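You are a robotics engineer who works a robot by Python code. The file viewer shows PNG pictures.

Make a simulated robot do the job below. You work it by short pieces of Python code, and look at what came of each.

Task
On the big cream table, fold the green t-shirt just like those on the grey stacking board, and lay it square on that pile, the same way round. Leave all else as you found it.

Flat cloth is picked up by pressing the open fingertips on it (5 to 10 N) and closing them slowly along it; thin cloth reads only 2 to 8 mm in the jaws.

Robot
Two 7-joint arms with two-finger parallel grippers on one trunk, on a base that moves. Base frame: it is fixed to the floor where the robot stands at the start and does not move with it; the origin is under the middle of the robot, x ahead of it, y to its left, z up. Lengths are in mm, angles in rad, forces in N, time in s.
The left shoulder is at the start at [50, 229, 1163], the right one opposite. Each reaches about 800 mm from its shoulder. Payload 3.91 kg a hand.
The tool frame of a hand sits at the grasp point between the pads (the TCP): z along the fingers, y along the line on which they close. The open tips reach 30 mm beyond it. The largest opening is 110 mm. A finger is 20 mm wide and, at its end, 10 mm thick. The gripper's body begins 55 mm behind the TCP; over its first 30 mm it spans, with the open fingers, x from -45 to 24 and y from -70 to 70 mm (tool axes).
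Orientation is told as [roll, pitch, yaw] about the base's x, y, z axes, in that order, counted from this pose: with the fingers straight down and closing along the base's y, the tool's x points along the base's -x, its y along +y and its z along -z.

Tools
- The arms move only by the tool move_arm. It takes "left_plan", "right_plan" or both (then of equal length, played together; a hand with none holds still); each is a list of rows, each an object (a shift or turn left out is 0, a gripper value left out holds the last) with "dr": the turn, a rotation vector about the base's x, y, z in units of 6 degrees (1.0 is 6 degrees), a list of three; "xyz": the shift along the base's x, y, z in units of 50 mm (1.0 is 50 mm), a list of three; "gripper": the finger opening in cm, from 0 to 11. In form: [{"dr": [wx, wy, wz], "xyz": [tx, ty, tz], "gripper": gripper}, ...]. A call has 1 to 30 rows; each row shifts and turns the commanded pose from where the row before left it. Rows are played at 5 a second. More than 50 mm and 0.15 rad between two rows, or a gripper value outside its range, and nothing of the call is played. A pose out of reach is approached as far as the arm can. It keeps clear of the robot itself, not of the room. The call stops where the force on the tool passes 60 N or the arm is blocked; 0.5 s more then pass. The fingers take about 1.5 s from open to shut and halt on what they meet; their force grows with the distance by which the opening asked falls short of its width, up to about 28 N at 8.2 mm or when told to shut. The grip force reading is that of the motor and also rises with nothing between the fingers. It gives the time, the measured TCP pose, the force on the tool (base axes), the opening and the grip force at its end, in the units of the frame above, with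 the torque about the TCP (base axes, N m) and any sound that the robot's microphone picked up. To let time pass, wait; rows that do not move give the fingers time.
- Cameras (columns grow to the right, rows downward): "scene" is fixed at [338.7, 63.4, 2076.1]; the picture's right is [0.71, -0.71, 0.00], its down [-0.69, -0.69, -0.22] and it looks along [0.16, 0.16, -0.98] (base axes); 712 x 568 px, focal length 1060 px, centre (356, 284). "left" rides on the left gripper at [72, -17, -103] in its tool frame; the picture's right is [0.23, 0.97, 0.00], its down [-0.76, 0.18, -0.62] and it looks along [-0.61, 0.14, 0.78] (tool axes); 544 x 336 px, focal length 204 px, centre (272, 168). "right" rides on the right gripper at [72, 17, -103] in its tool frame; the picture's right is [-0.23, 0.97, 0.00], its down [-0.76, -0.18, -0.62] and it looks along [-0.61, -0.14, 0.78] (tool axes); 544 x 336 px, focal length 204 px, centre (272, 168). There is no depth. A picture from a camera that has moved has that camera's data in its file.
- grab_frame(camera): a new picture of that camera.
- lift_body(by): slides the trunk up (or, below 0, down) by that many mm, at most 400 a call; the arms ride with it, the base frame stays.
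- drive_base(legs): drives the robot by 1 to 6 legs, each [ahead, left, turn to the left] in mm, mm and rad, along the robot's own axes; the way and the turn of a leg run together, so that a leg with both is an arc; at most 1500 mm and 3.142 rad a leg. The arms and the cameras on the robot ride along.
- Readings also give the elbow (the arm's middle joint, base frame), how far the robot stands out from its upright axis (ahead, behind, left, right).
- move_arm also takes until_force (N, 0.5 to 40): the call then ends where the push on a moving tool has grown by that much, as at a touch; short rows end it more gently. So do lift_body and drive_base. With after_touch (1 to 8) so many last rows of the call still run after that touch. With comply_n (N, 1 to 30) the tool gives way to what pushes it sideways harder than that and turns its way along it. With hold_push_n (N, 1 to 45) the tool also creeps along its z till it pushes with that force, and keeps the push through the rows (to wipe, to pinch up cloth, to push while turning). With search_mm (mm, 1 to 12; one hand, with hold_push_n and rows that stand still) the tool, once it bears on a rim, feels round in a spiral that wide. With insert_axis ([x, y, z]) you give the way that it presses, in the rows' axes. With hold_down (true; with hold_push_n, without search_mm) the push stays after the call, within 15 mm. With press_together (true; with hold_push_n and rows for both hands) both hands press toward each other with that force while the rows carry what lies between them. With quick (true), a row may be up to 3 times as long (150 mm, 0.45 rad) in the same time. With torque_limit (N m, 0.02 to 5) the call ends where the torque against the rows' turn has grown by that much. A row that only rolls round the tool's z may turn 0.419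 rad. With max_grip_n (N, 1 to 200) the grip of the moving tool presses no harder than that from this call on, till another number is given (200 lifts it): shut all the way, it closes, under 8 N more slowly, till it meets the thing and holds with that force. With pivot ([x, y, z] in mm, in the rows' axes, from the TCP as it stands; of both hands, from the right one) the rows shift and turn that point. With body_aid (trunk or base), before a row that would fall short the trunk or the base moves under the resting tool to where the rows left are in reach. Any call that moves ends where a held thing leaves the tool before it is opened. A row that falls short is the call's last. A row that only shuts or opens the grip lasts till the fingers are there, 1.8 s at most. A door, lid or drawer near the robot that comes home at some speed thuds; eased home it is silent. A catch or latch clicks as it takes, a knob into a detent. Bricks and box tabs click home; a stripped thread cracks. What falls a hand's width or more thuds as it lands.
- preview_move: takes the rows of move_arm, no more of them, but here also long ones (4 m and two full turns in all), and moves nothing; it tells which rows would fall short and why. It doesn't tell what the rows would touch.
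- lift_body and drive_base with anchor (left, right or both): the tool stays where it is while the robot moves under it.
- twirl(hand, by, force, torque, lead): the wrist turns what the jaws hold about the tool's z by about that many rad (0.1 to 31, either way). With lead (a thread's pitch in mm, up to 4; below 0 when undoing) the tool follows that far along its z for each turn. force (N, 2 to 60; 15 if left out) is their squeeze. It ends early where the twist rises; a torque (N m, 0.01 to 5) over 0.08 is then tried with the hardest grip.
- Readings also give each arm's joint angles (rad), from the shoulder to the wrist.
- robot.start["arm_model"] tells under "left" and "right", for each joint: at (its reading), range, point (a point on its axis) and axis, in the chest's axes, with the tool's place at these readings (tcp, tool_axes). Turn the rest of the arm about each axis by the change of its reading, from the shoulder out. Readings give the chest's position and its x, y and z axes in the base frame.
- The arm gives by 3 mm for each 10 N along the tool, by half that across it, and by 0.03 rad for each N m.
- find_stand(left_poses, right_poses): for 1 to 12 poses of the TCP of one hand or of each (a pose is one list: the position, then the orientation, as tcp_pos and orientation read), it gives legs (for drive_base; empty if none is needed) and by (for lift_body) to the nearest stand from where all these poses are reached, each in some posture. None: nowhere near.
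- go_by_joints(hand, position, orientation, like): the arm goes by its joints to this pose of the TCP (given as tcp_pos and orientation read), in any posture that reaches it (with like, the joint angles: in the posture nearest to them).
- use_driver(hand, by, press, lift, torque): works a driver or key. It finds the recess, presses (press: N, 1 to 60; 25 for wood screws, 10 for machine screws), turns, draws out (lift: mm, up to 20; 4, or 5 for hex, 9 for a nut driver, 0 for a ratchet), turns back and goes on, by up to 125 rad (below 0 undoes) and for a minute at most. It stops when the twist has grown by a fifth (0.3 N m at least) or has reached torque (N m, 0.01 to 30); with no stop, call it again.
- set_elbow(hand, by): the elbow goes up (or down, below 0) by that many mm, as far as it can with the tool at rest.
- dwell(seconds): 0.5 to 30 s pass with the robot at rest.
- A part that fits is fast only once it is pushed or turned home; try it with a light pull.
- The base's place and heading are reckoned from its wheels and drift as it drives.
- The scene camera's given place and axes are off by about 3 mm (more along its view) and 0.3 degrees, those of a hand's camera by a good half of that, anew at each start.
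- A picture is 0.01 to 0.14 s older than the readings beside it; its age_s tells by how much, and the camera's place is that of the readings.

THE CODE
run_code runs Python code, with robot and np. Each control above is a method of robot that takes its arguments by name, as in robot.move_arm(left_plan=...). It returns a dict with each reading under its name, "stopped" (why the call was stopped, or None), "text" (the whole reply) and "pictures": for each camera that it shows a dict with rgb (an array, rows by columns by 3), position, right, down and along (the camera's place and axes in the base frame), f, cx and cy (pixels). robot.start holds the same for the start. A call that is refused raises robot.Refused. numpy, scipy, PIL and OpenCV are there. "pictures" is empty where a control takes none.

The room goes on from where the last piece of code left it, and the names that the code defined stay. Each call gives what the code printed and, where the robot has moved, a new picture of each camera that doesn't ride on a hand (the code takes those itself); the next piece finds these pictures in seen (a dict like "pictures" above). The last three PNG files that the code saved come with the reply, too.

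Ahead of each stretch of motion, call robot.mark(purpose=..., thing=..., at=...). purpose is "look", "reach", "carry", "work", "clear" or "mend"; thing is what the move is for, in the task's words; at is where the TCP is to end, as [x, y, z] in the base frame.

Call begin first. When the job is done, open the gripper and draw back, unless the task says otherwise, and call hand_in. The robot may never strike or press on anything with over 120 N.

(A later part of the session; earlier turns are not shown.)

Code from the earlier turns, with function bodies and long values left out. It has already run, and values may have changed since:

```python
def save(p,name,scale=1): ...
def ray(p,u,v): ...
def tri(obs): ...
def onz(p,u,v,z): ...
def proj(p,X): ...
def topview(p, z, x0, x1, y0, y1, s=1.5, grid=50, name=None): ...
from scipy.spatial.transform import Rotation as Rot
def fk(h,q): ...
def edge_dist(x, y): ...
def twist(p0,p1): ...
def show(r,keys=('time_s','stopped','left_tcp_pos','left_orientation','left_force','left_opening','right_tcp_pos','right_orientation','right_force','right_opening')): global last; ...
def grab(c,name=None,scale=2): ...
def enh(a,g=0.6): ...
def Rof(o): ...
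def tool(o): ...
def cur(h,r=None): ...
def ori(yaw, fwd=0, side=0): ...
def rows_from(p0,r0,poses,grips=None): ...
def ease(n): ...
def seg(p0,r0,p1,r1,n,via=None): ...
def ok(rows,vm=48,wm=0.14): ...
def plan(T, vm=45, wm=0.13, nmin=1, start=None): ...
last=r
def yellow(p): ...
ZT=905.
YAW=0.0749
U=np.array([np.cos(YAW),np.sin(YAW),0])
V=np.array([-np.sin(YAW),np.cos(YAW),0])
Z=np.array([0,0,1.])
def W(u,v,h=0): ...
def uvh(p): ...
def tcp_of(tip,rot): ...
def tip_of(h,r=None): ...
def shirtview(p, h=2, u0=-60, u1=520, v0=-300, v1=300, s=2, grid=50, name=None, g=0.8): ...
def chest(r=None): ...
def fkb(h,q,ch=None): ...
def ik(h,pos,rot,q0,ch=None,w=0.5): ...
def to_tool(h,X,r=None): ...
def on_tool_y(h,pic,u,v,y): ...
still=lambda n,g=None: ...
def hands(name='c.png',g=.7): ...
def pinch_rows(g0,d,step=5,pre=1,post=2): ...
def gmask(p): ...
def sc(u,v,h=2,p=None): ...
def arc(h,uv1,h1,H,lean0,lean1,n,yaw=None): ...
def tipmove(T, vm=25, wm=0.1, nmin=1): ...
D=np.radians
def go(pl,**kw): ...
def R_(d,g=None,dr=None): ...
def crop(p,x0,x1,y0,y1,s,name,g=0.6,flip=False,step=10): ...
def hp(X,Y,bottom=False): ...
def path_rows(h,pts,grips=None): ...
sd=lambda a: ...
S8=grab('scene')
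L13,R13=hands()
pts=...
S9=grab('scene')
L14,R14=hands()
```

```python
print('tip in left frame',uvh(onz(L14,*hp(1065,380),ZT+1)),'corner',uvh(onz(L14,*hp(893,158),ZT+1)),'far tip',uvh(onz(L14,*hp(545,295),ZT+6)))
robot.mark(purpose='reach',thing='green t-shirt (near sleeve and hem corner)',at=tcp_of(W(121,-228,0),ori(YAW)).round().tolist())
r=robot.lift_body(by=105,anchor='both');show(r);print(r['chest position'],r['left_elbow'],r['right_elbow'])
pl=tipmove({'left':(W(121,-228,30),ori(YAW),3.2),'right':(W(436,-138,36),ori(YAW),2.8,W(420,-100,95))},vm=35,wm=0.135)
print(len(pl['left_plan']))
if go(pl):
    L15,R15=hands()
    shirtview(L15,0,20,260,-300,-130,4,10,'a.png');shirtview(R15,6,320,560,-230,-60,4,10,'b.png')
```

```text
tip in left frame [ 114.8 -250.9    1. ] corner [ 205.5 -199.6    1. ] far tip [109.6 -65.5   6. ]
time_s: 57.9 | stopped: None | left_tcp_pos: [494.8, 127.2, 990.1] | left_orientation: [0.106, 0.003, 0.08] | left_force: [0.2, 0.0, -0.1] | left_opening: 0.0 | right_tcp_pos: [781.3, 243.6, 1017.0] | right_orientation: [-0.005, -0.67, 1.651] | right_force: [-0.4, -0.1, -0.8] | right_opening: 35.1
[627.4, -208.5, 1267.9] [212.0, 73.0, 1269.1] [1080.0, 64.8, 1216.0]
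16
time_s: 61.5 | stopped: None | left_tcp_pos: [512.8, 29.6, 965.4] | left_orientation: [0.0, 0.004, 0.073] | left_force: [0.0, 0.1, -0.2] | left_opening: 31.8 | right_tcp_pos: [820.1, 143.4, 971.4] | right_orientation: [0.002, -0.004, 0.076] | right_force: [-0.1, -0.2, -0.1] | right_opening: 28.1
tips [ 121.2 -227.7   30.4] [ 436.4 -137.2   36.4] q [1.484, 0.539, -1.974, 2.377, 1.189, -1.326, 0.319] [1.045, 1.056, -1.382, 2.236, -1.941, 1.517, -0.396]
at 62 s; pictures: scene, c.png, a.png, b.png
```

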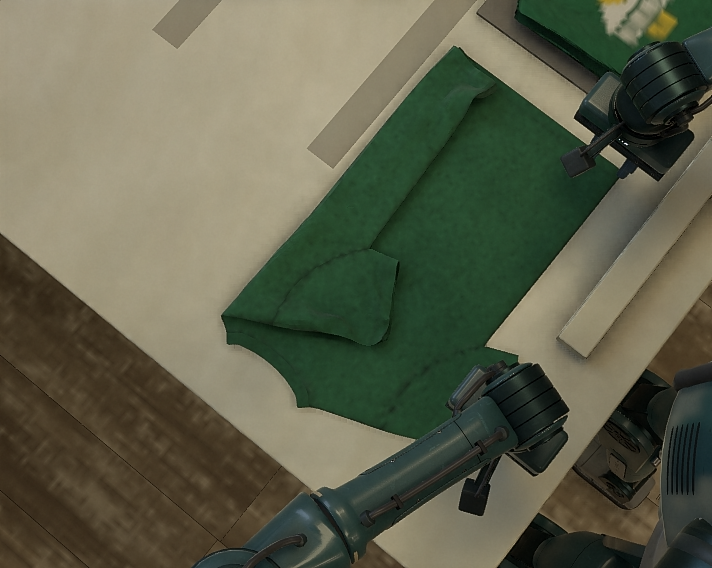

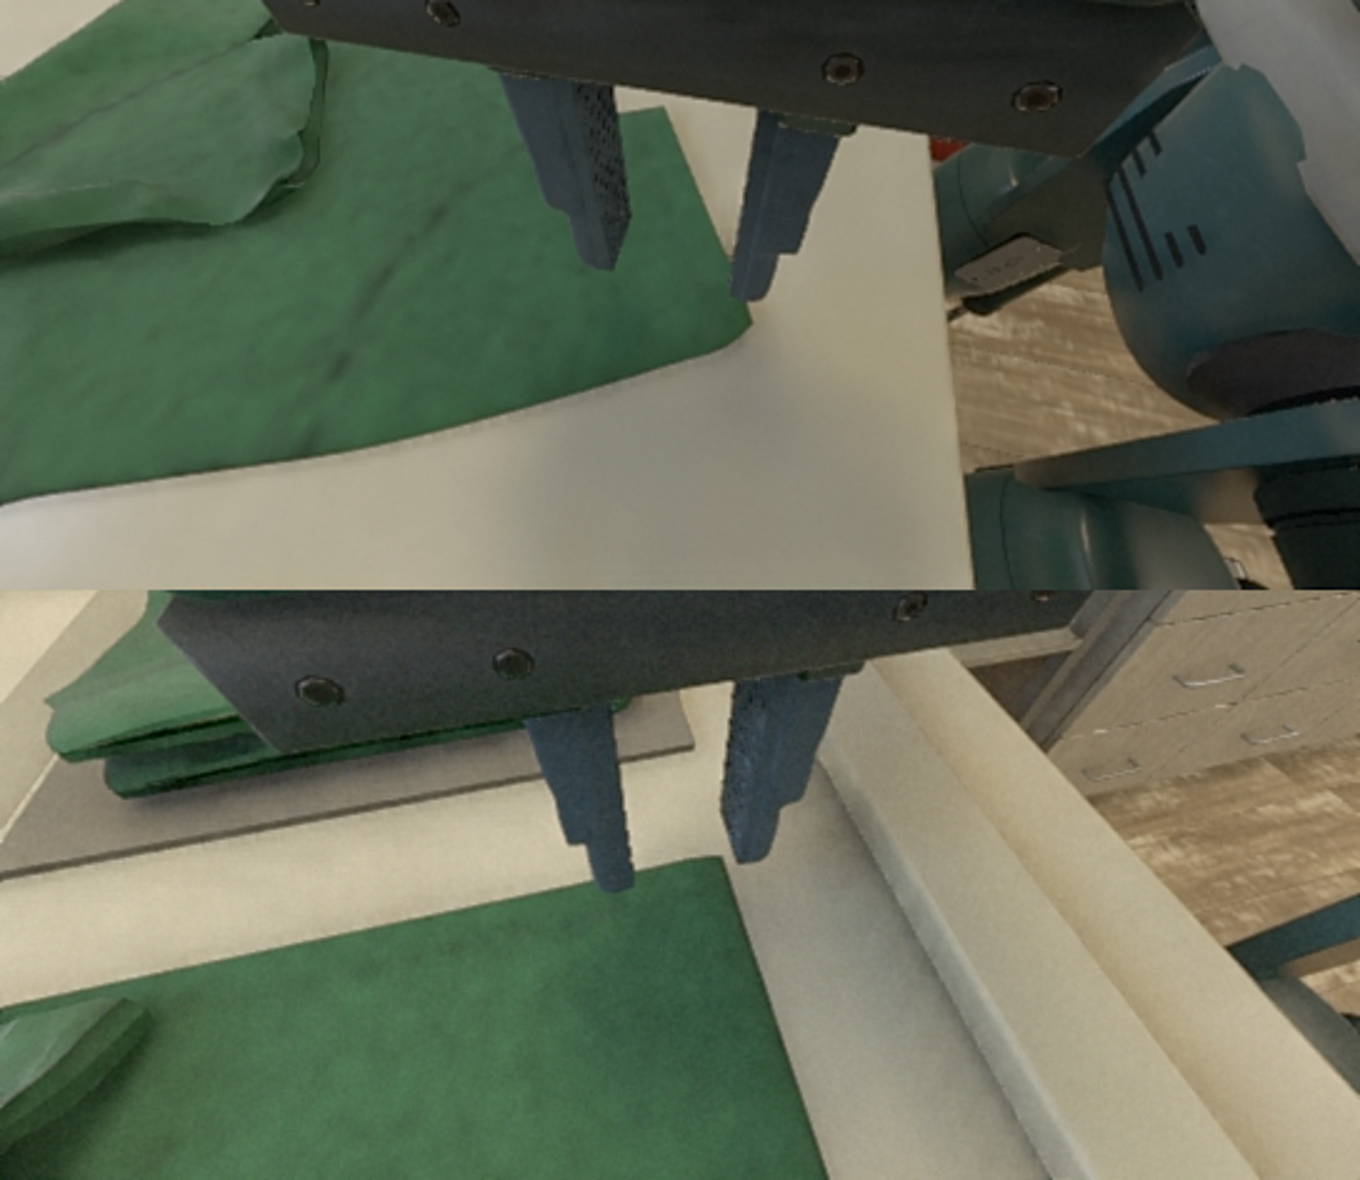

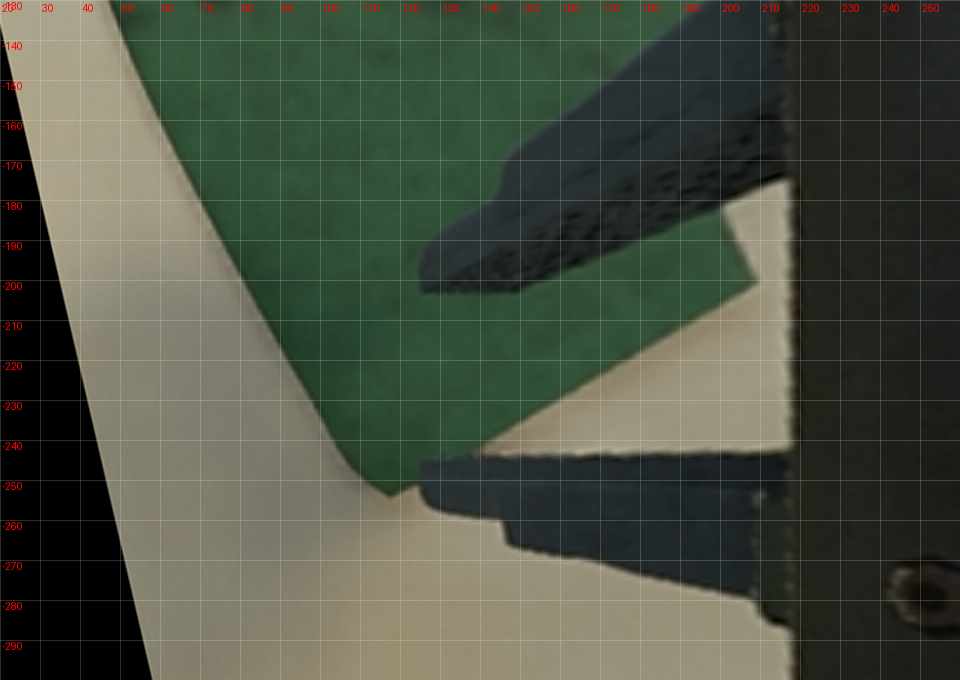

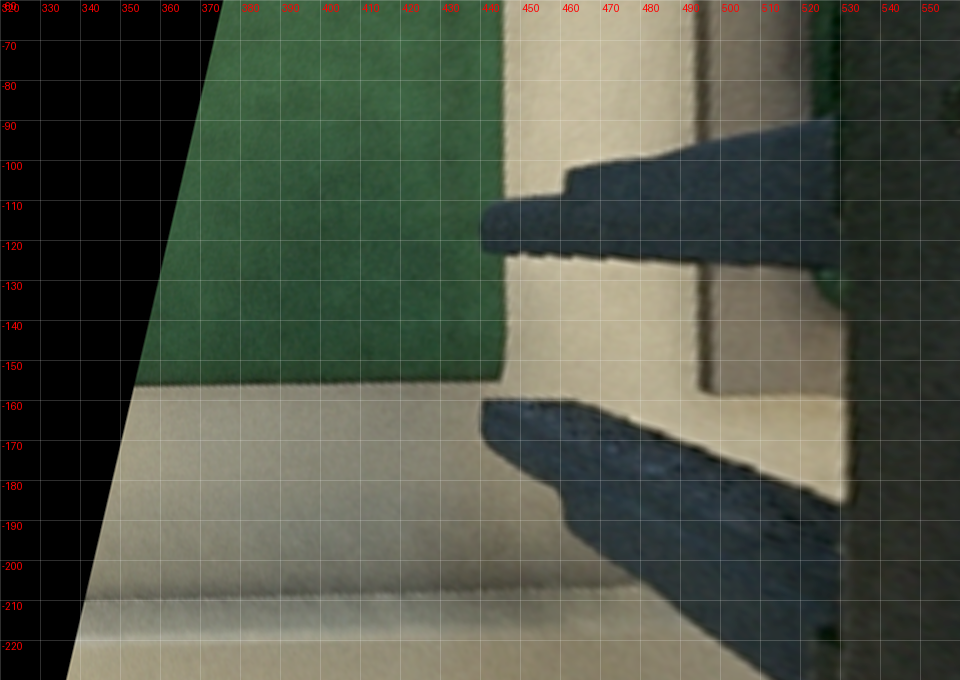

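```python
pl=tipmove({'left':(W(119,-227,7),ori(YAW),3.2),'right':(W(432,-135,12),ori(YAW),2.8)},vm=13)
go(pl)
r=robot.move_arm(left_plan=still(5),right_plan=still(5),hold_push_n=7);show(r);print(uvh(tip_of('left')),uvh(tip_of('right')))
L16,R16=hands('a.png')
if min(r['left_force'][2],r['right_force'][2])>3:
    robot.mark(purpose='work',thing='green t-shirt (pinch up the near side)',at=last['left_tcp_pos'])
    lp=still(1)+[R_(V*14.5/6,g) for g in (27,22,17,12,7,0)]+still(2)
    rp=still(1)+[R_(V*12.5/6,g) for g in (24,20,16,12,7,0)]+still(2)
    r=robot.move_arm(left_plan=lp,right_plan=rp,hold_push_n=7);show(r);print(uvh(tip_of('left')),uvh(tip_of('right')))
    L17,R17=hands()
```

```text
time_s: 62.4 | stopped: None | left_tcp_pos: [508.9, 29.5, 941.2] | left_orientation: [0.002, -0.002, 0.073] | left_force: [0.1, 0.0, 0.0] | left_opening: 31.8 | right_tcp_pos: [815.1, 145.0, 947.0] | right_orientation: [-0.004, 0.002, 0.079] | right_force: [0.0, -0.4, 0.1] | right_opening: 28.1
tips [ 117.5 -227.5    6.2] [ 431.3 -135.4   12. ] q [1.445, 0.543, -2.033, 2.347, 1.107, -1.285, 0.314] [1.002, 1.026, -1.41, 2.189, -1.993, 1.471, -0.403]
time_s: 63.6 | stopped: None | left_tcp_pos: [509.5, 30.1, 931.7] | left_orientation: [0.003, -0.003, 0.073] | left_force: [-0.3, -0.1, 3.4] | left_opening: 31.8 | right_tcp_pos: [815.5, 144.9, 936.8] | right_orientation: [-0.002, 0.003, 0.077] | right_force: [0.3, -0.7, 5.5] | right_opening: 28.1
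[ 118.1 -226.9   -3.3] [ 431.7 -135.4    1.8]
time_s: 65.8 | stopped: None | left_tcp_pos: [508.7, 43.4, 931.7] | left_orientation: [0.0, -0.005, 0.075] | left_force: [-0.3, -1.3, 8.8] | left_opening: 3.7 | right_tcp_pos: [814.0, 156.9, 937.2] | right_orientation: [0.002, 0.005, 0.078] | right_force: [-0.7, -1.2, 3.7] | right_opening: 3.0
[ 118.4 -213.6   -3.3] [ 431.  -123.3    2.2]
at 66 s; pictures: scene, a.png, c.png
```

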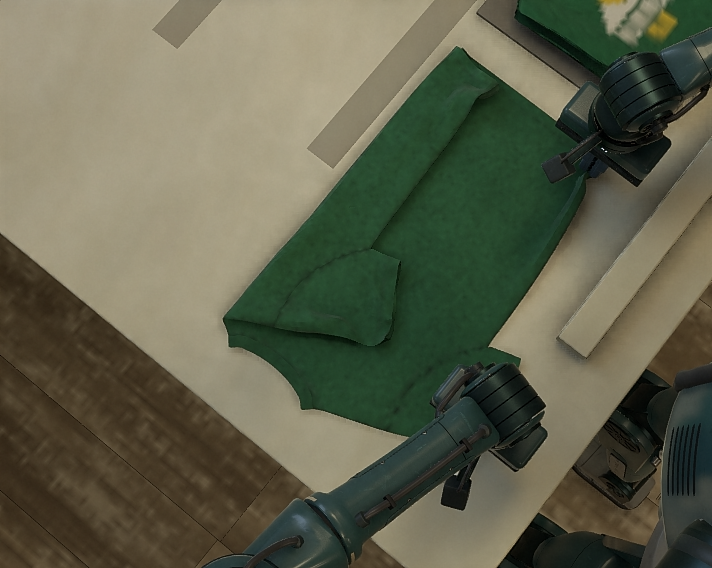

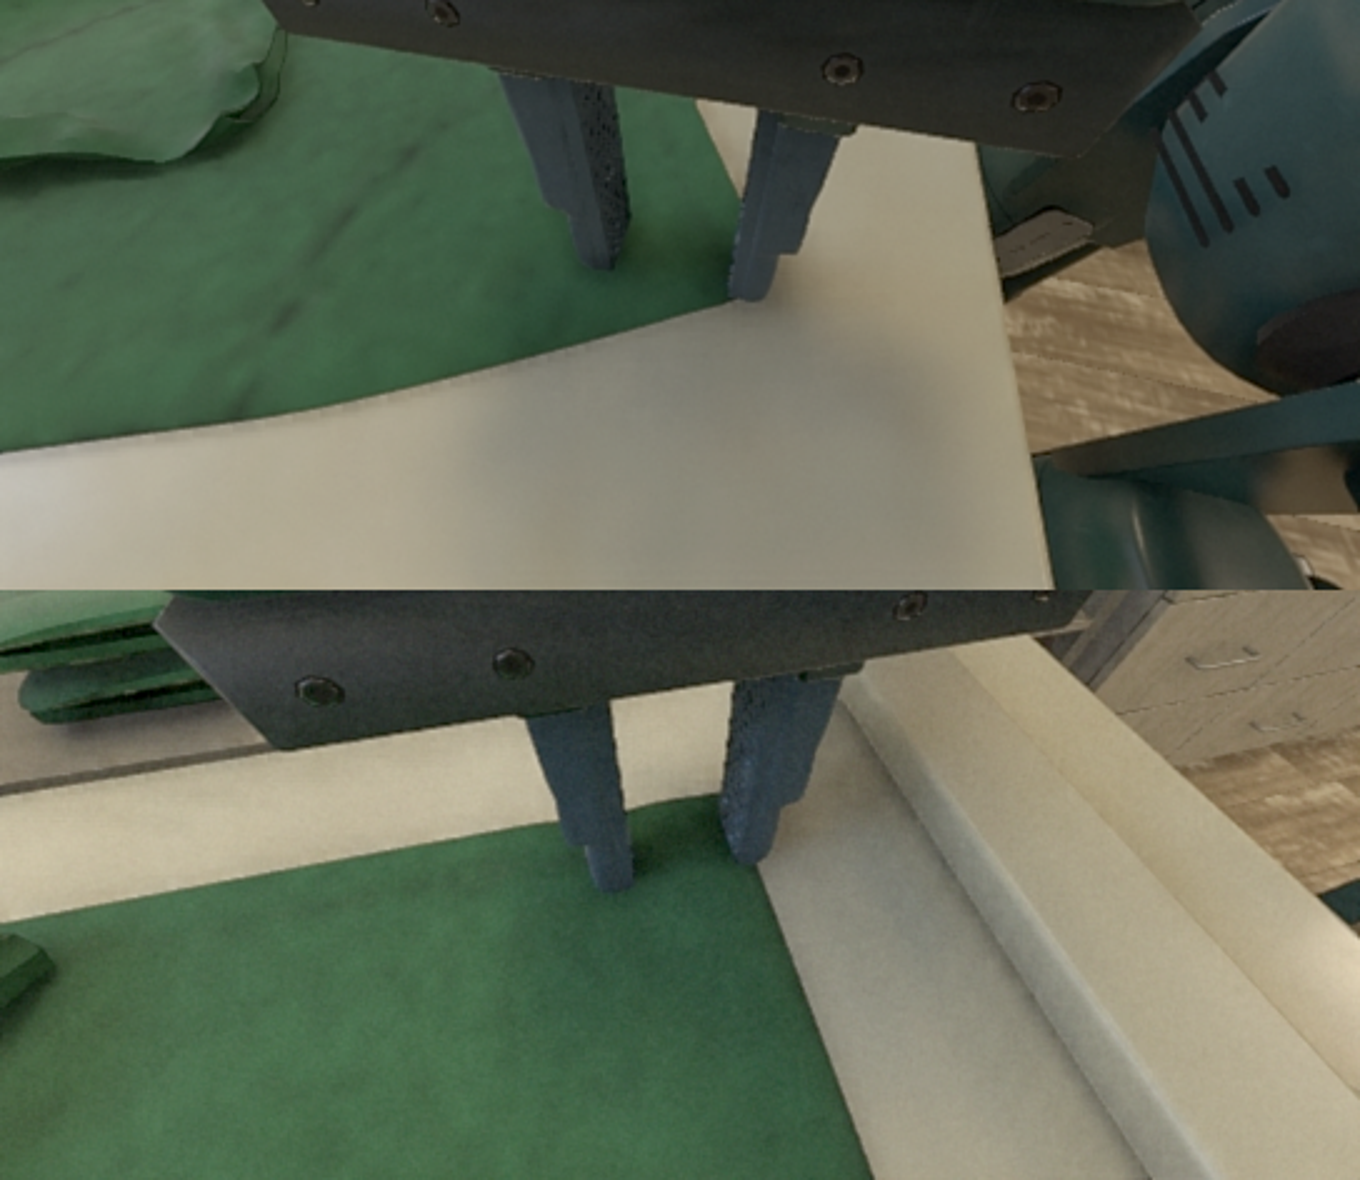

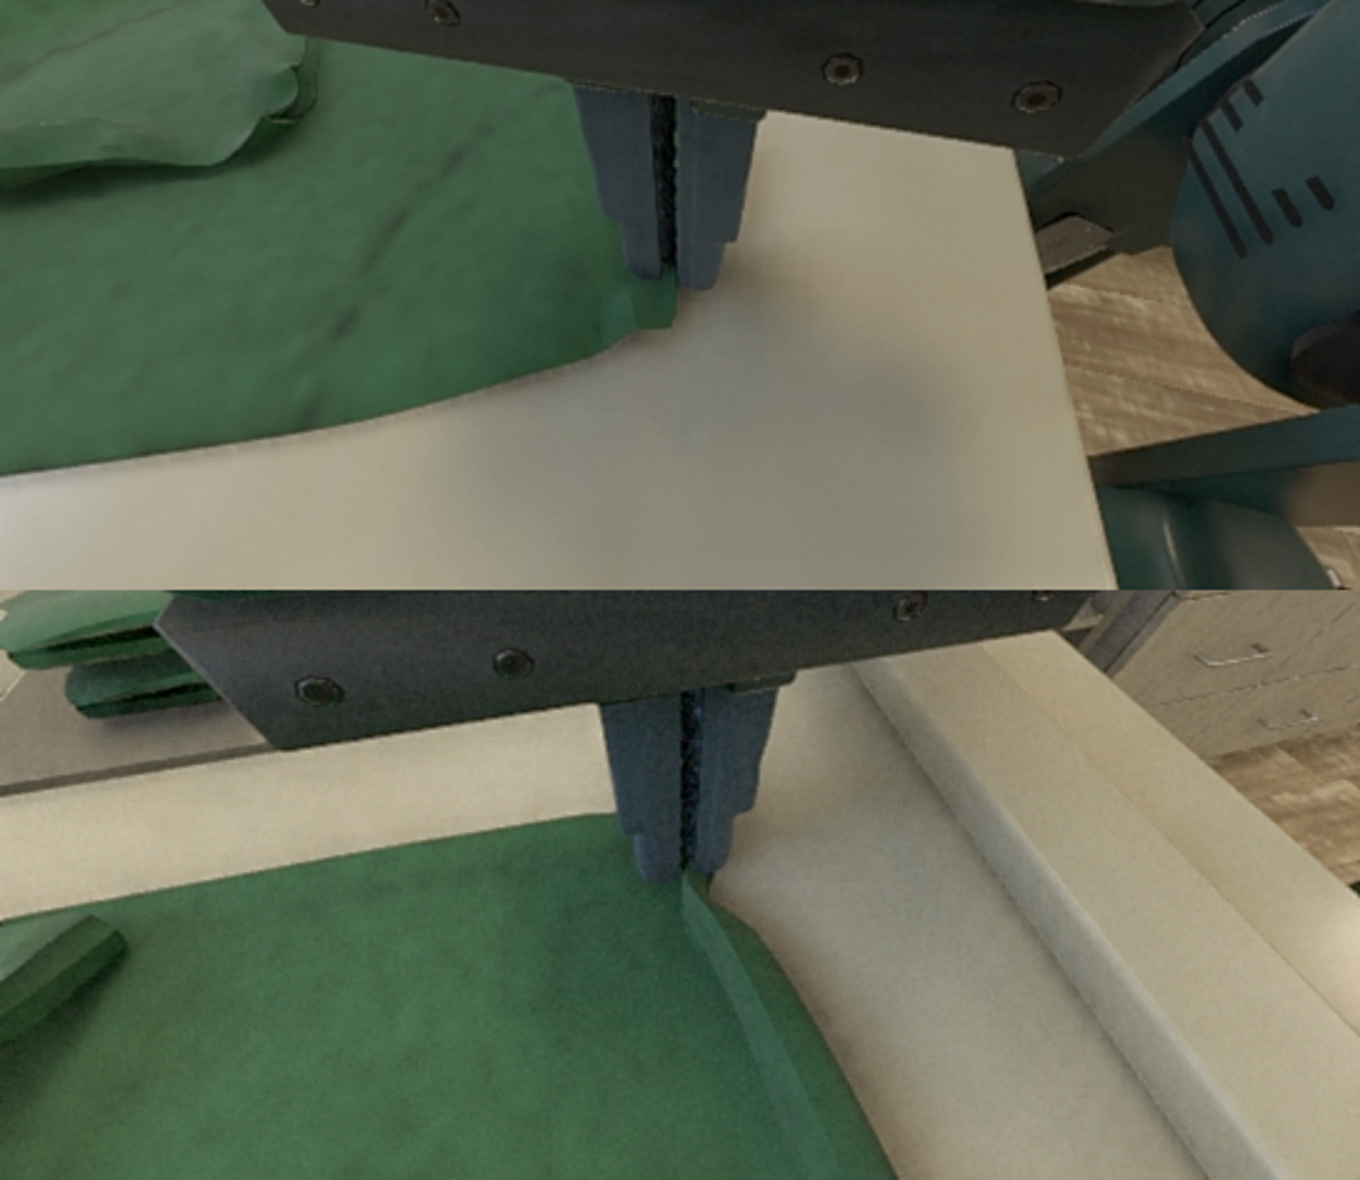

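```python
def arc2(h,t1,H,rotf,n,dz=0):
    t0=tip_of(h);out=[]
    for s in ease(n):
        th=np.pi*s;k=0.5-0.5*np.cos(th)
        tip=t0+(t1-t0)*k+Z*H*np.sin(th)+Z*dz
        rot=rotf(s);out.append((tcp_of(tip,rot),rot))
    return rows_from(*cur(h),out)
pl=dict(left_plan=arc2('left',W(118,6,26),92,lambda s:sd(-27*s),16,4),right_plan=arc2('right',W(431,-56,20),22,lambda s:sd(-38*s),16,3))
print(ok(pl['left_plan']))
robot.mark(purpose='work',thing='green t-shirt (fold the near side in)',at=tcp_of(W(118,6,26),sd(-27)).round().tolist())
if go(pl):
    S10=grab('scene');shirtview(S10,6,v0=-200,v1=200,name='top.png')
    L18,R18=hands()
```

```text
True
time_s: 69.4 | stopped: None | left_tcp_pos: [490.6, 276.4, 958.8] | left_orientation: [-0.47, 0.0, 0.073] | left_force: [0.1, 0.0, -0.4] | left_opening: 3.3 | right_tcp_pos: [807.8, 242.9, 949.6] | right_orientation: [-0.667, -0.004, 0.077] | right_force: [0.1, -0.3, 0.5] | right_opening: 2.6
tips [117.6   6.5  27.1] [431.6 -55.6  21. ] q [1.412, 0.194, -1.796, 0.909, 1.906, -1.637, -0.892] [1.243, 0.559, -1.567, 1.176, -1.367, 1.847, -0.915]
at 70 s; pictures: scene, top.png, c.png
```

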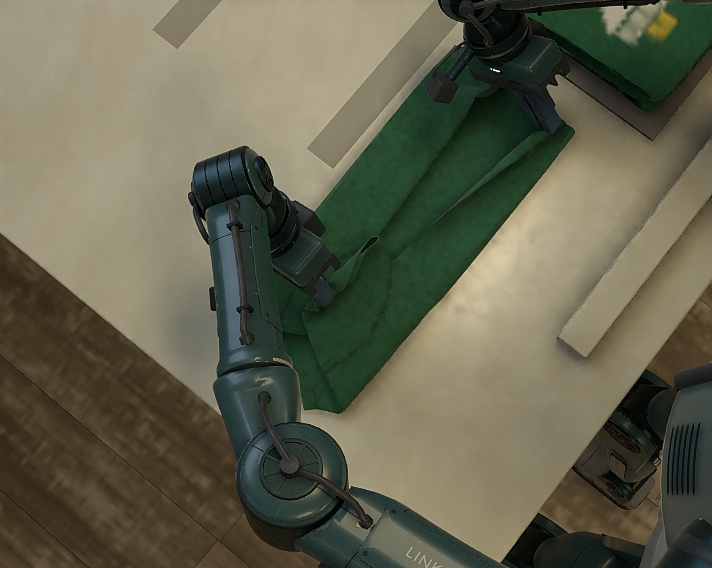

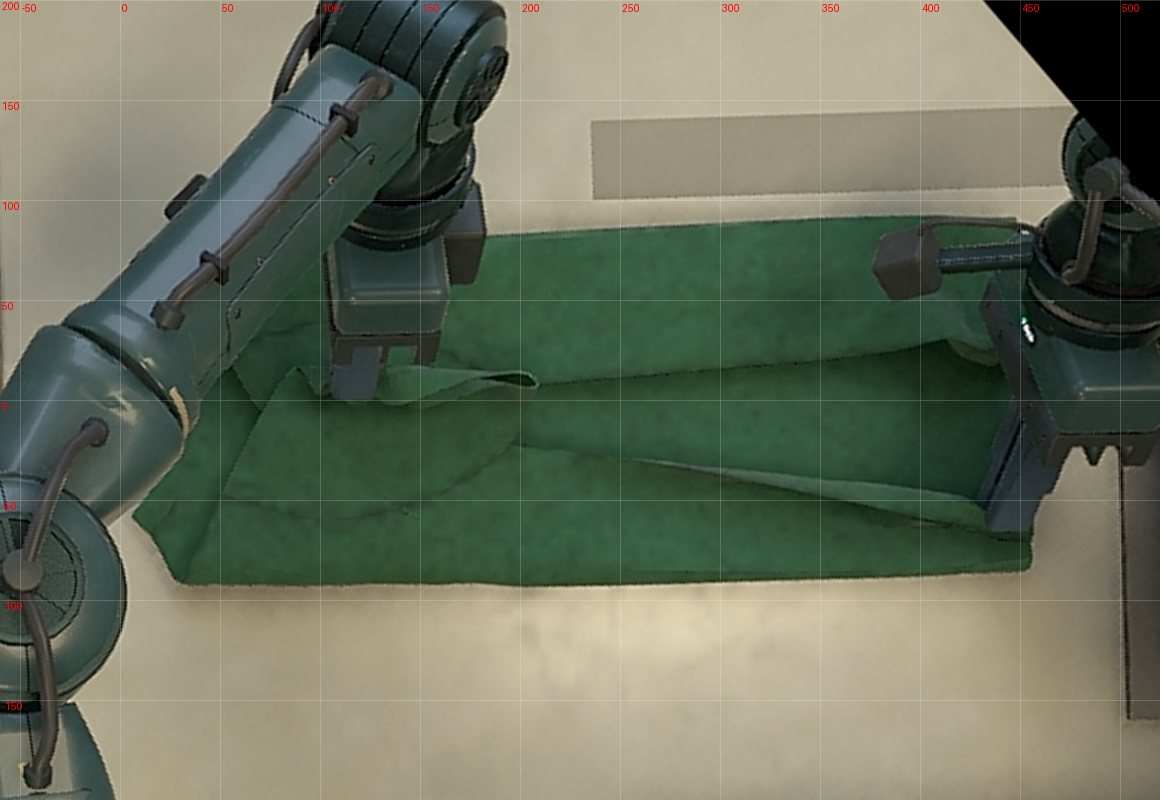

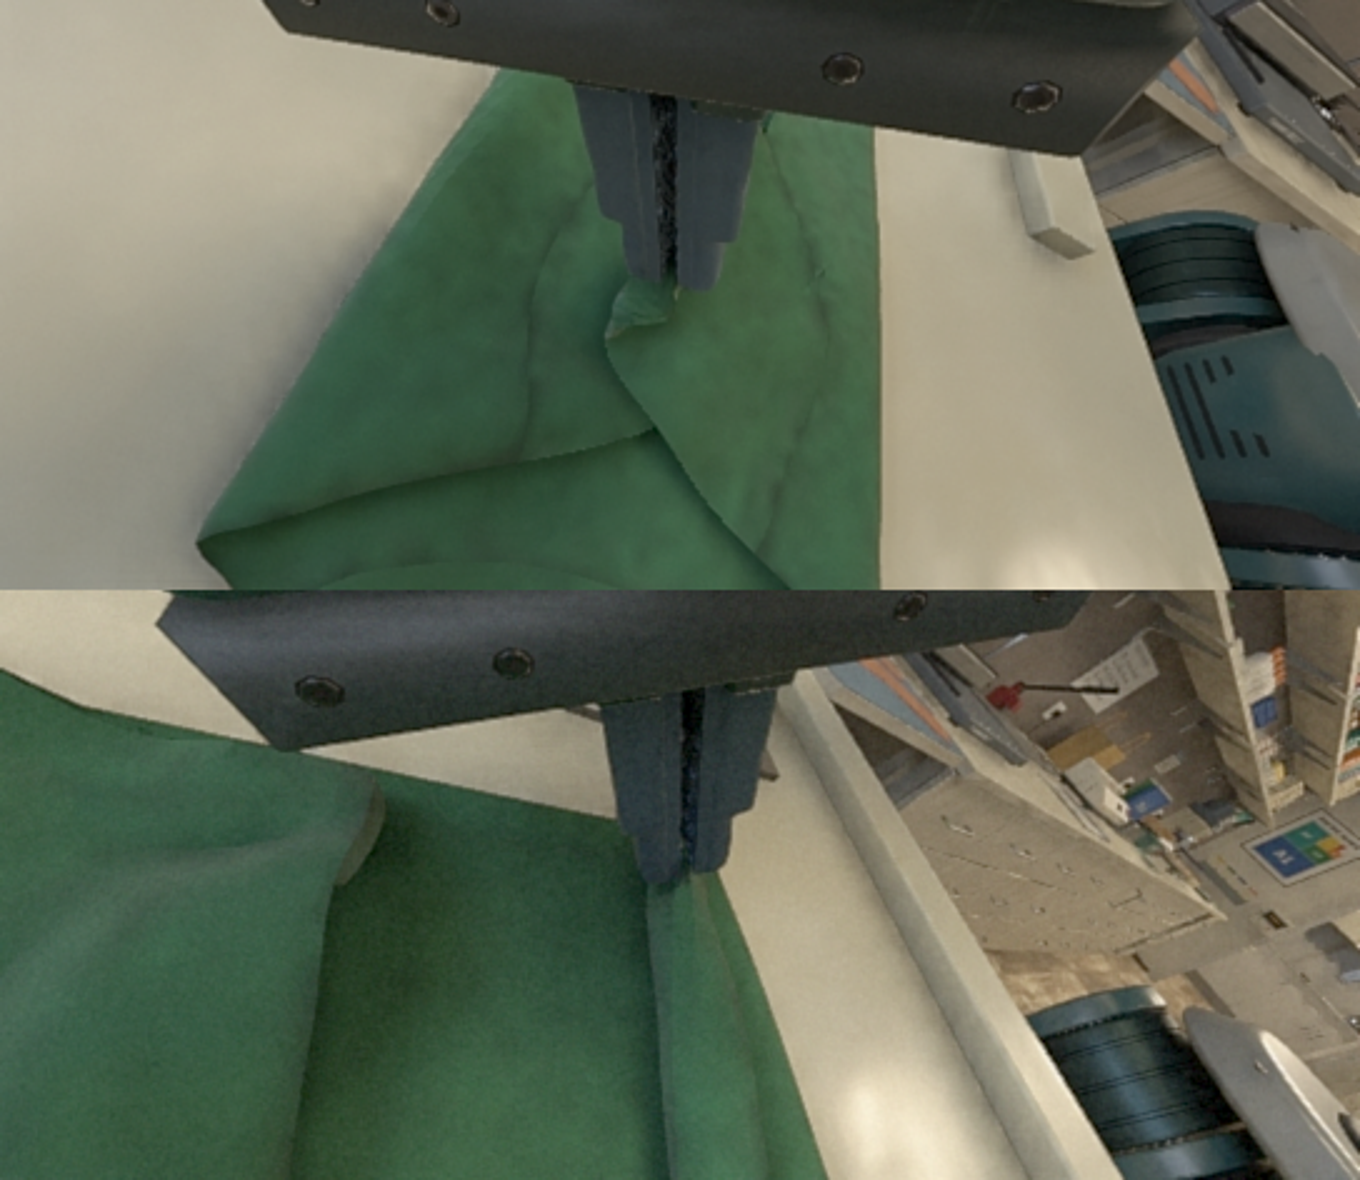

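```python
lpts=[(W(118,8,27),sd(-26)),(W(118,12,26),sd(-23)),(W(118,22,23),sd(-18)),(W(118,36,20),sd(-12)),(W(118,52,19),sd(-6)),(W(118,68,19),sd(-2)),(W(118,84,21),sd(0)),(W(118,92,36),sd(0)),(W(120,92,60),sd(0)),(W(124,88,80),sd(0))]
rpts=[(W(431,-55,22),sd(-36)),(W(431,-52,22),sd(-31)),(W(431,-46,21),sd(-25)),(W(431,-38,19),sd(-18)),(W(431,-29,17),sd(-11)),(W(431,-20,17),sd(-5)),(W(431,-12,19),sd(-1)),(W(431,-8,34),sd(0)),(W(431,-10,58),sd(0)),(W(431,-16,78),sd(0))]
gr=[1.3,2.0]+[2.0]*8
robot.mark(purpose='clear',thing='green t-shirt',at=tcp_of(*lpts[-1]).round().tolist())
if go(dict(left_plan=path_rows('left',lpts,gr),right_plan=path_rows('right',rpts,gr))):
    S11=grab('scene');shirtview(S11,6,v0=-200,v1=200,name='top.png')
    L19,R19=hands()
```

```text
time_s: 71.9 | stopped: None | left_tcp_pos: [491.1, 344.6, 1015.8] | left_orientation: [-0.002, 0.004, 0.079] | left_force: [0.2, 0.1, 0.0] | left_opening: 20.4 | right_tcp_pos: [806.1, 263.5, 1012.8] | right_orientation: [-0.004, 0.003, 0.073] | right_force: [0.0, -0.4, -0.2] | right_opening: 19.6
tips [123.1  88.   80.8] [431.2 -16.5  77.8] q [1.566, 0.278, -1.787, 1.133, 1.66, -1.377, -0.731] [1.349, 0.855, -1.494, 1.799, -1.728, 1.515, -0.616]
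at 72 s; pictures: scene, top.png, c.png
```

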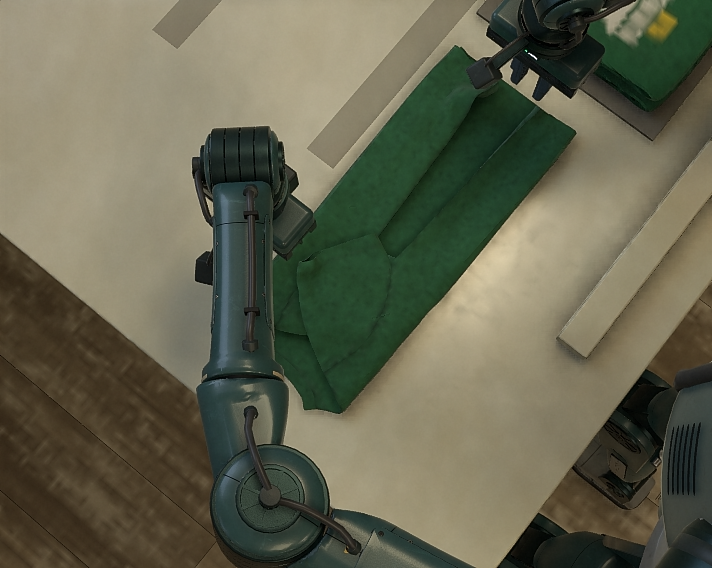

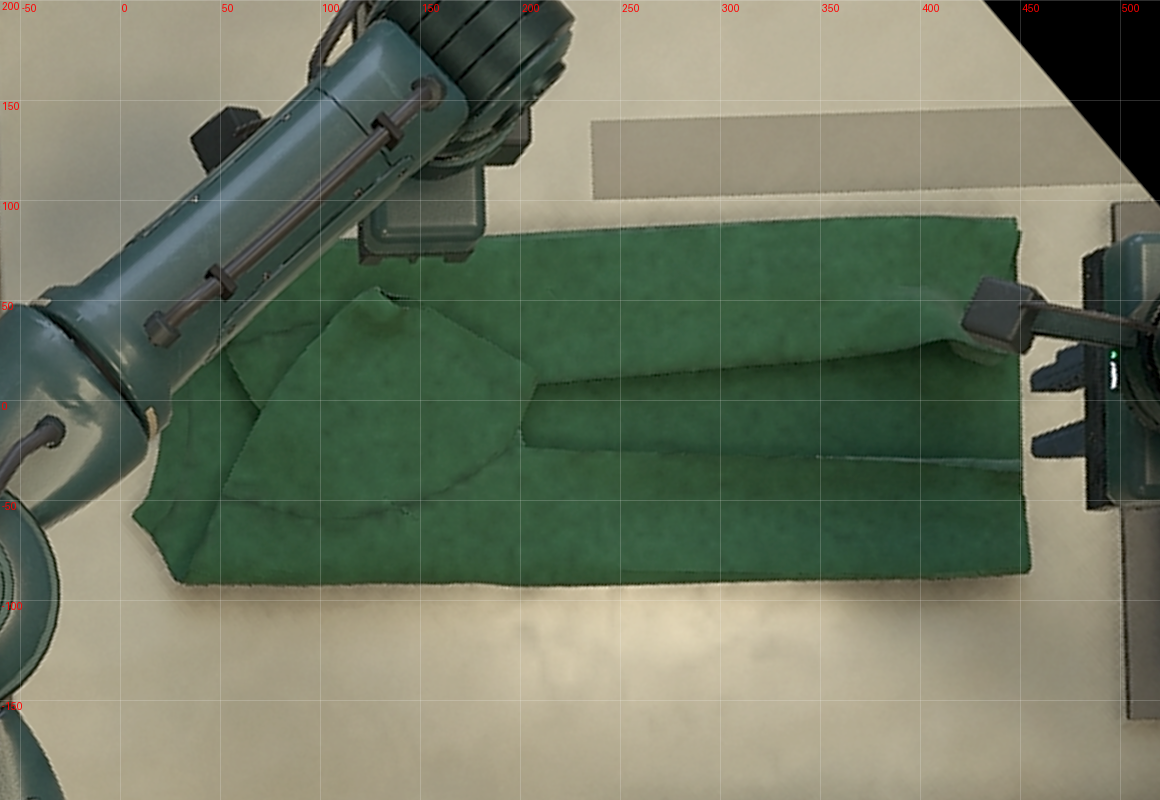

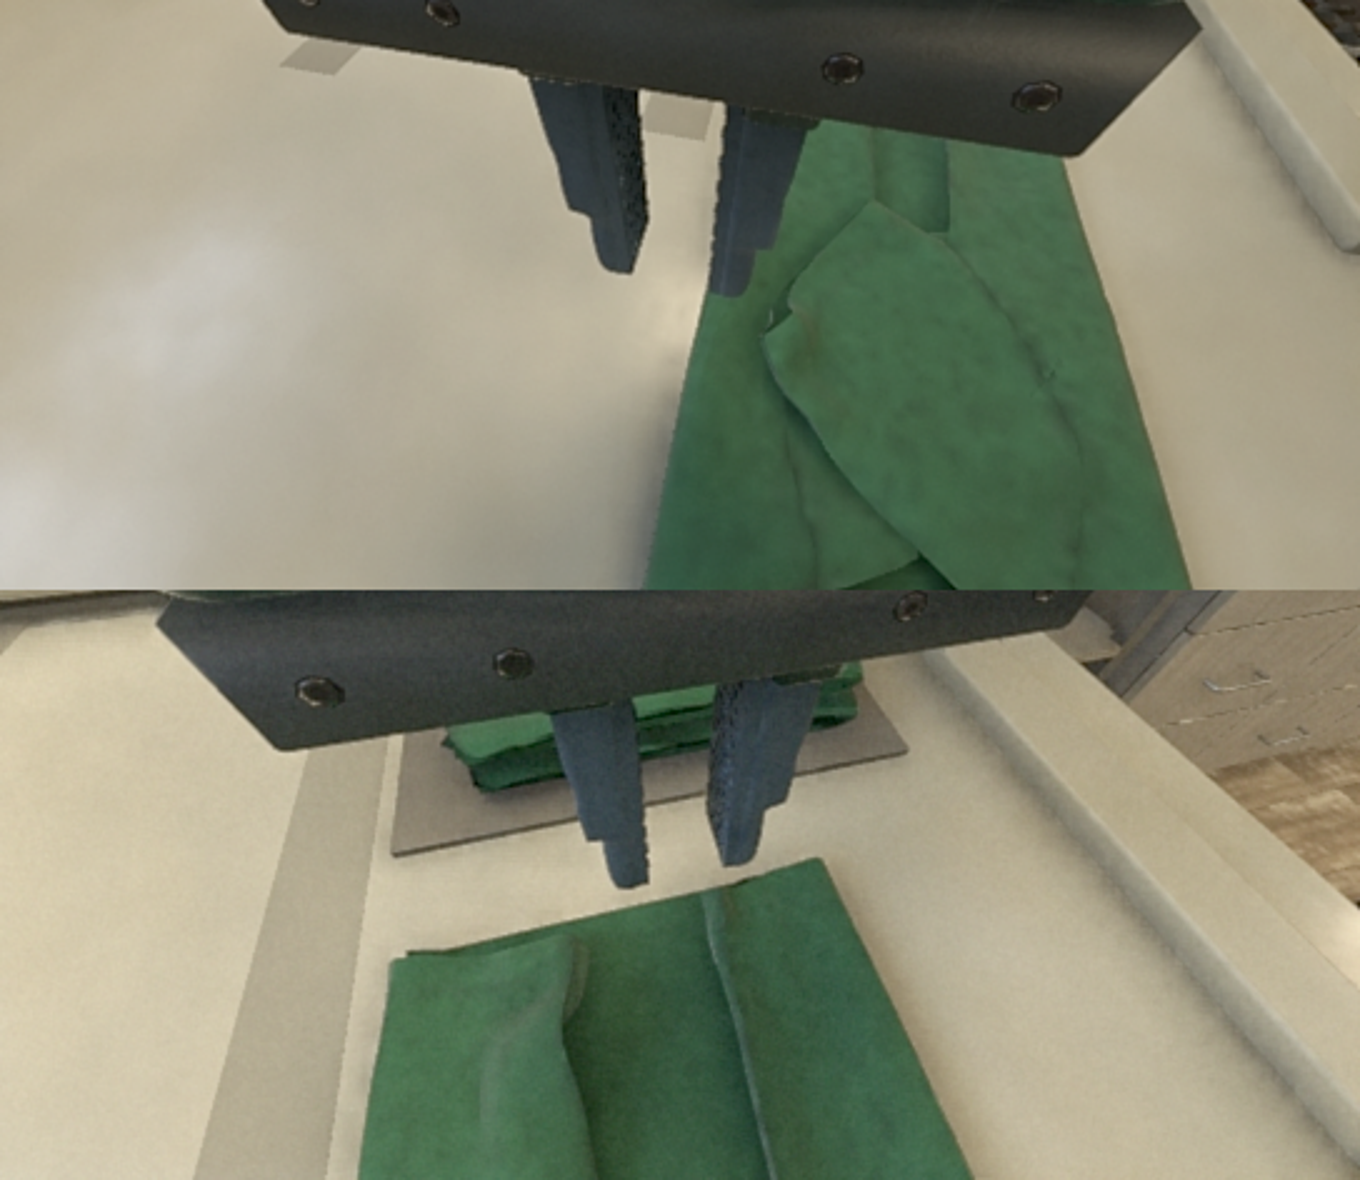

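```python
def segdist(a,b,c,d):
    s=np.linspace(0,1,25)[:,None];A=a+(b-a)*s;B=c+(d-c)*s
    return np.min(np.linalg.norm(A[:,None]-B[None],axis=-1))
def hrot(su=0,fv=0,turn=0):
    # heading towards the robot; su>0: fingers lean to +u; fv>0: fingers lean to +v; then turned about z
    return Rot.from_rotvec(Z*D(turn))*Rot.from_rotvec(-V*D(su))*Rot.from_rotvec(U*D(fv))*ori(YAW-np.pi/2)
def check(ch,tl,rl_,tr,rr_,ql,qr):
    ql,e1=ik('left',tcp_of(tl,rl_),rl_,ql,ch);qr,e2=ik('right',tcp_of(tr,rr_),rr_,qr,ch)
    a=fkb('left',ql,ch);b=fkb('right',qr,ch)
    d=min(segdist(a[2][3],a[2][5],b[2][3],b[2][5]),segdist(a[2][3],a[2][5],b[2][5],b[0]))
    print(ql.round(2),round(e1,1),qr.round(2),round(e2,1),'arm gap',round(d),'elbows',a[2][3].round(),b[2][3].round())
    return ql,qr
c0,A0=chest();ql=np.array(last['left_joint angles']);qr=np.array(last['right_joint angles']);ql[6]-=1.57;qr[6]+=1.57
ch=(c0-190*A0[:,1],A0)
ql,qr=check(ch,W(434,76,0),hrot(),W(436,-70,0),hrot(0,15),ql,qr)
ql,qr=check(ch,W(365,74,85),hrot(12),W(365,-72,85),hrot(12,15),ql,qr)
ch=(c0+65*A0[:,1],A0)
ql,qr=check(ch,W(72,67,22),hrot(25),W(72,-79,22),hrot(25,15),ql,qr)
ql,qr=check(ch,W(15,67,22),hrot(0),W(15,-79,22),hrot(0,15),ql,qr)
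ch=(c0-0*A0[:,1],A0)
ql,qr=check(ch,W(225,70,0),hrot(0),W(225,-76,0),hrot(0,15),ql,qr)
shirtview(R19,5,320,560,-120,130,4,10,'b.png')
```

```text
[ 1.39 -0.1  -1.82  0.77  1.61 -1.28 -2.26] 0.0 [ 1.14  0.4  -1.62  1.91 -2.28  1.5   1.57] 0.0 arm gap 155 elbows [ 609.  142. 1210.] [1118.  151. 1145.]
[ 1.52  0.31 -1.69  1.23  1.7  -1.26 -2.27] 0.0 [ 1.31  0.03 -1.55  1.69 -2.08  1.85  1.6 ] 0.0 arm gap 154 elbows [ 482.  130. 1250.] [1003.  175. 1188.]
[ 1.32  0.5  -1.63  1.26  1.77 -1.05 -2.5 ] 0.0 [ 1.23 -0.26 -1.71  1.28 -2.14  1.86  1.52] 0.0 arm gap 141 elbows [ 177.   77. 1198.] [ 664.  122. 1167.]
[ 1.47  0.41 -1.81  1.26  1.57 -1.28 -2.3 ] 0.0 [ 1.17 -0.14 -1.59  1.45 -2.23  1.57  1.61] 0.0 arm gap 150 elbows [ 199.   95. 1234.] [ 700.  129. 1150.]
[ 1.39 -0.02 -1.8   0.88  1.57 -1.29 -2.23] 0.0 [ 1.15  0.33 -1.63  1.87 -2.28  1.52  1.6 ] 0.0 arm gap 158 elbows [ 394.  126. 1209.] [ 909.  140. 1144.]
at 72 s; pictures: b.png
```

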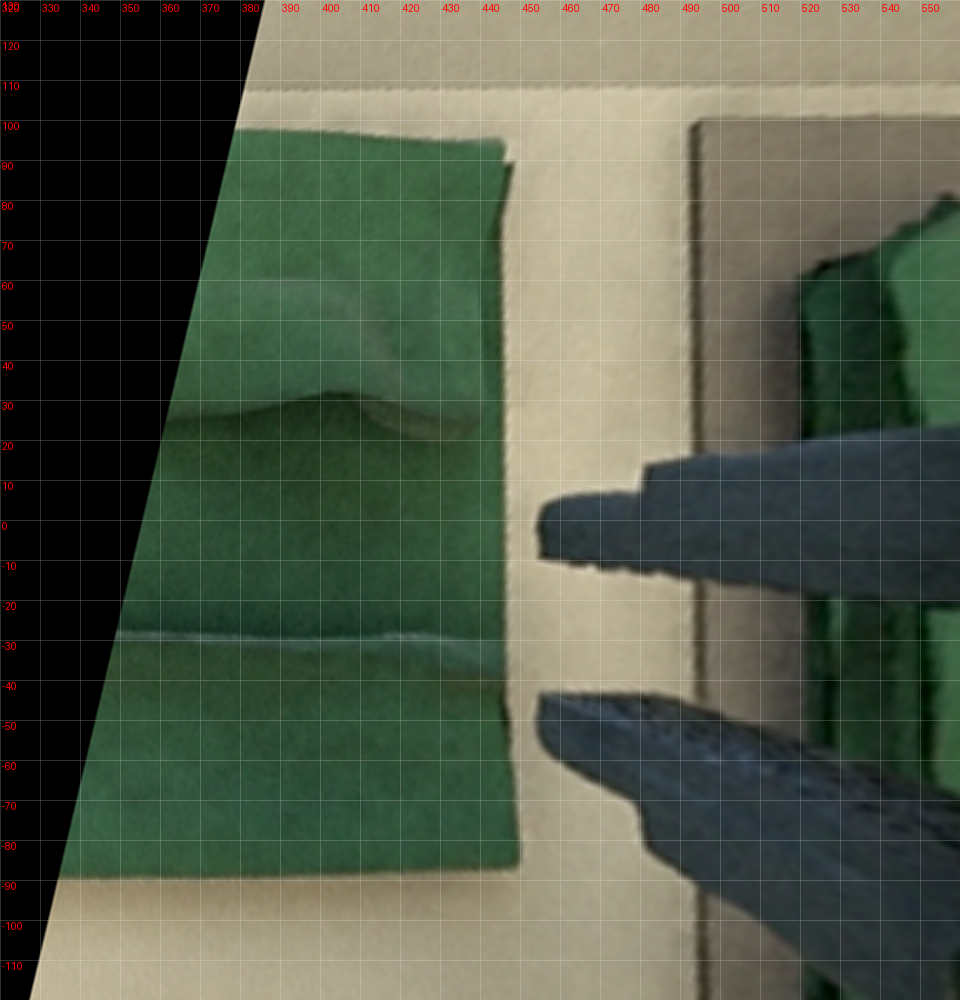

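```python
pl=tipmove({'left':(W(238,73,62),hrot(),3.2),'right':(W(432,-71,48),hrot(0,15),3.2)},vm=35,wm=0.135)
robot.mark(purpose='reach',thing='green t-shirt (both hem corners)',at=tcp_of(W(432,-71,5),hrot(0,15)).round().tolist())
if go(pl):
    r=robot.drive_base(legs=[[0,-190,0]],anchor='right');show(r);print(r['robot x, y, heading'],uvh(tip_of('left')),uvh(tip_of('right')),r['left_joint angles'],r['right_joint angles'])
    L20,R20=hands()
    shirtview(L20,3,320,560,-110,140,4,10,'a.png');shirtview(R20,5,320,560,-160,90,4,10,'b.png')
```

```text
time_s: 75.6 | stopped: None | left_tcp_pos: [607.3, 339.1, 996.3] | left_orientation: [-0.002, 0.0, -1.497] | left_force: [0.2, -0.1, -0.6] | left_opening: 32.6 | right_tcp_pos: [811.4, 201.6, 981.8] | right_orientation: [0.003, 0.264, -1.498] | right_force: [-0.2, -0.2, -0.3] | right_opening: 31.4
tips [238.6  73.8  61.3] [432.  -70.7  47.8] q [1.487, -0.031, -1.744, 0.908, 1.609, -1.386, -2.211] [1.108, 1.031, -1.436, 2.203, -2.164, 1.403, 1.211]
time_s: 79.8 | stopped: None | left_tcp_pos: [797.0, 356.2, 996.2] | left_orientation: [-0.002, 0.0, -1.497] | left_force: [0.4, -0.4, 0.0] | left_opening: 32.6 | right_tcp_pos: [811.3, 202.5, 981.7] | right_orientation: [0.009, 0.26, -1.494] | right_force: [0.0, -0.5, -0.4] | right_opening: 31.4
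[815.0, -192.8, 1.651] [429.1  76.7  61.2] [432.2 -69.9  47.7] [1.506, -0.033, -1.773, 0.909, 1.642, -1.374, -2.21] [1.164, 0.382, -1.501, 1.965, -2.211, 1.642, 1.55]
at 80 s; pictures: scene, c.png, a.png, b.png
```

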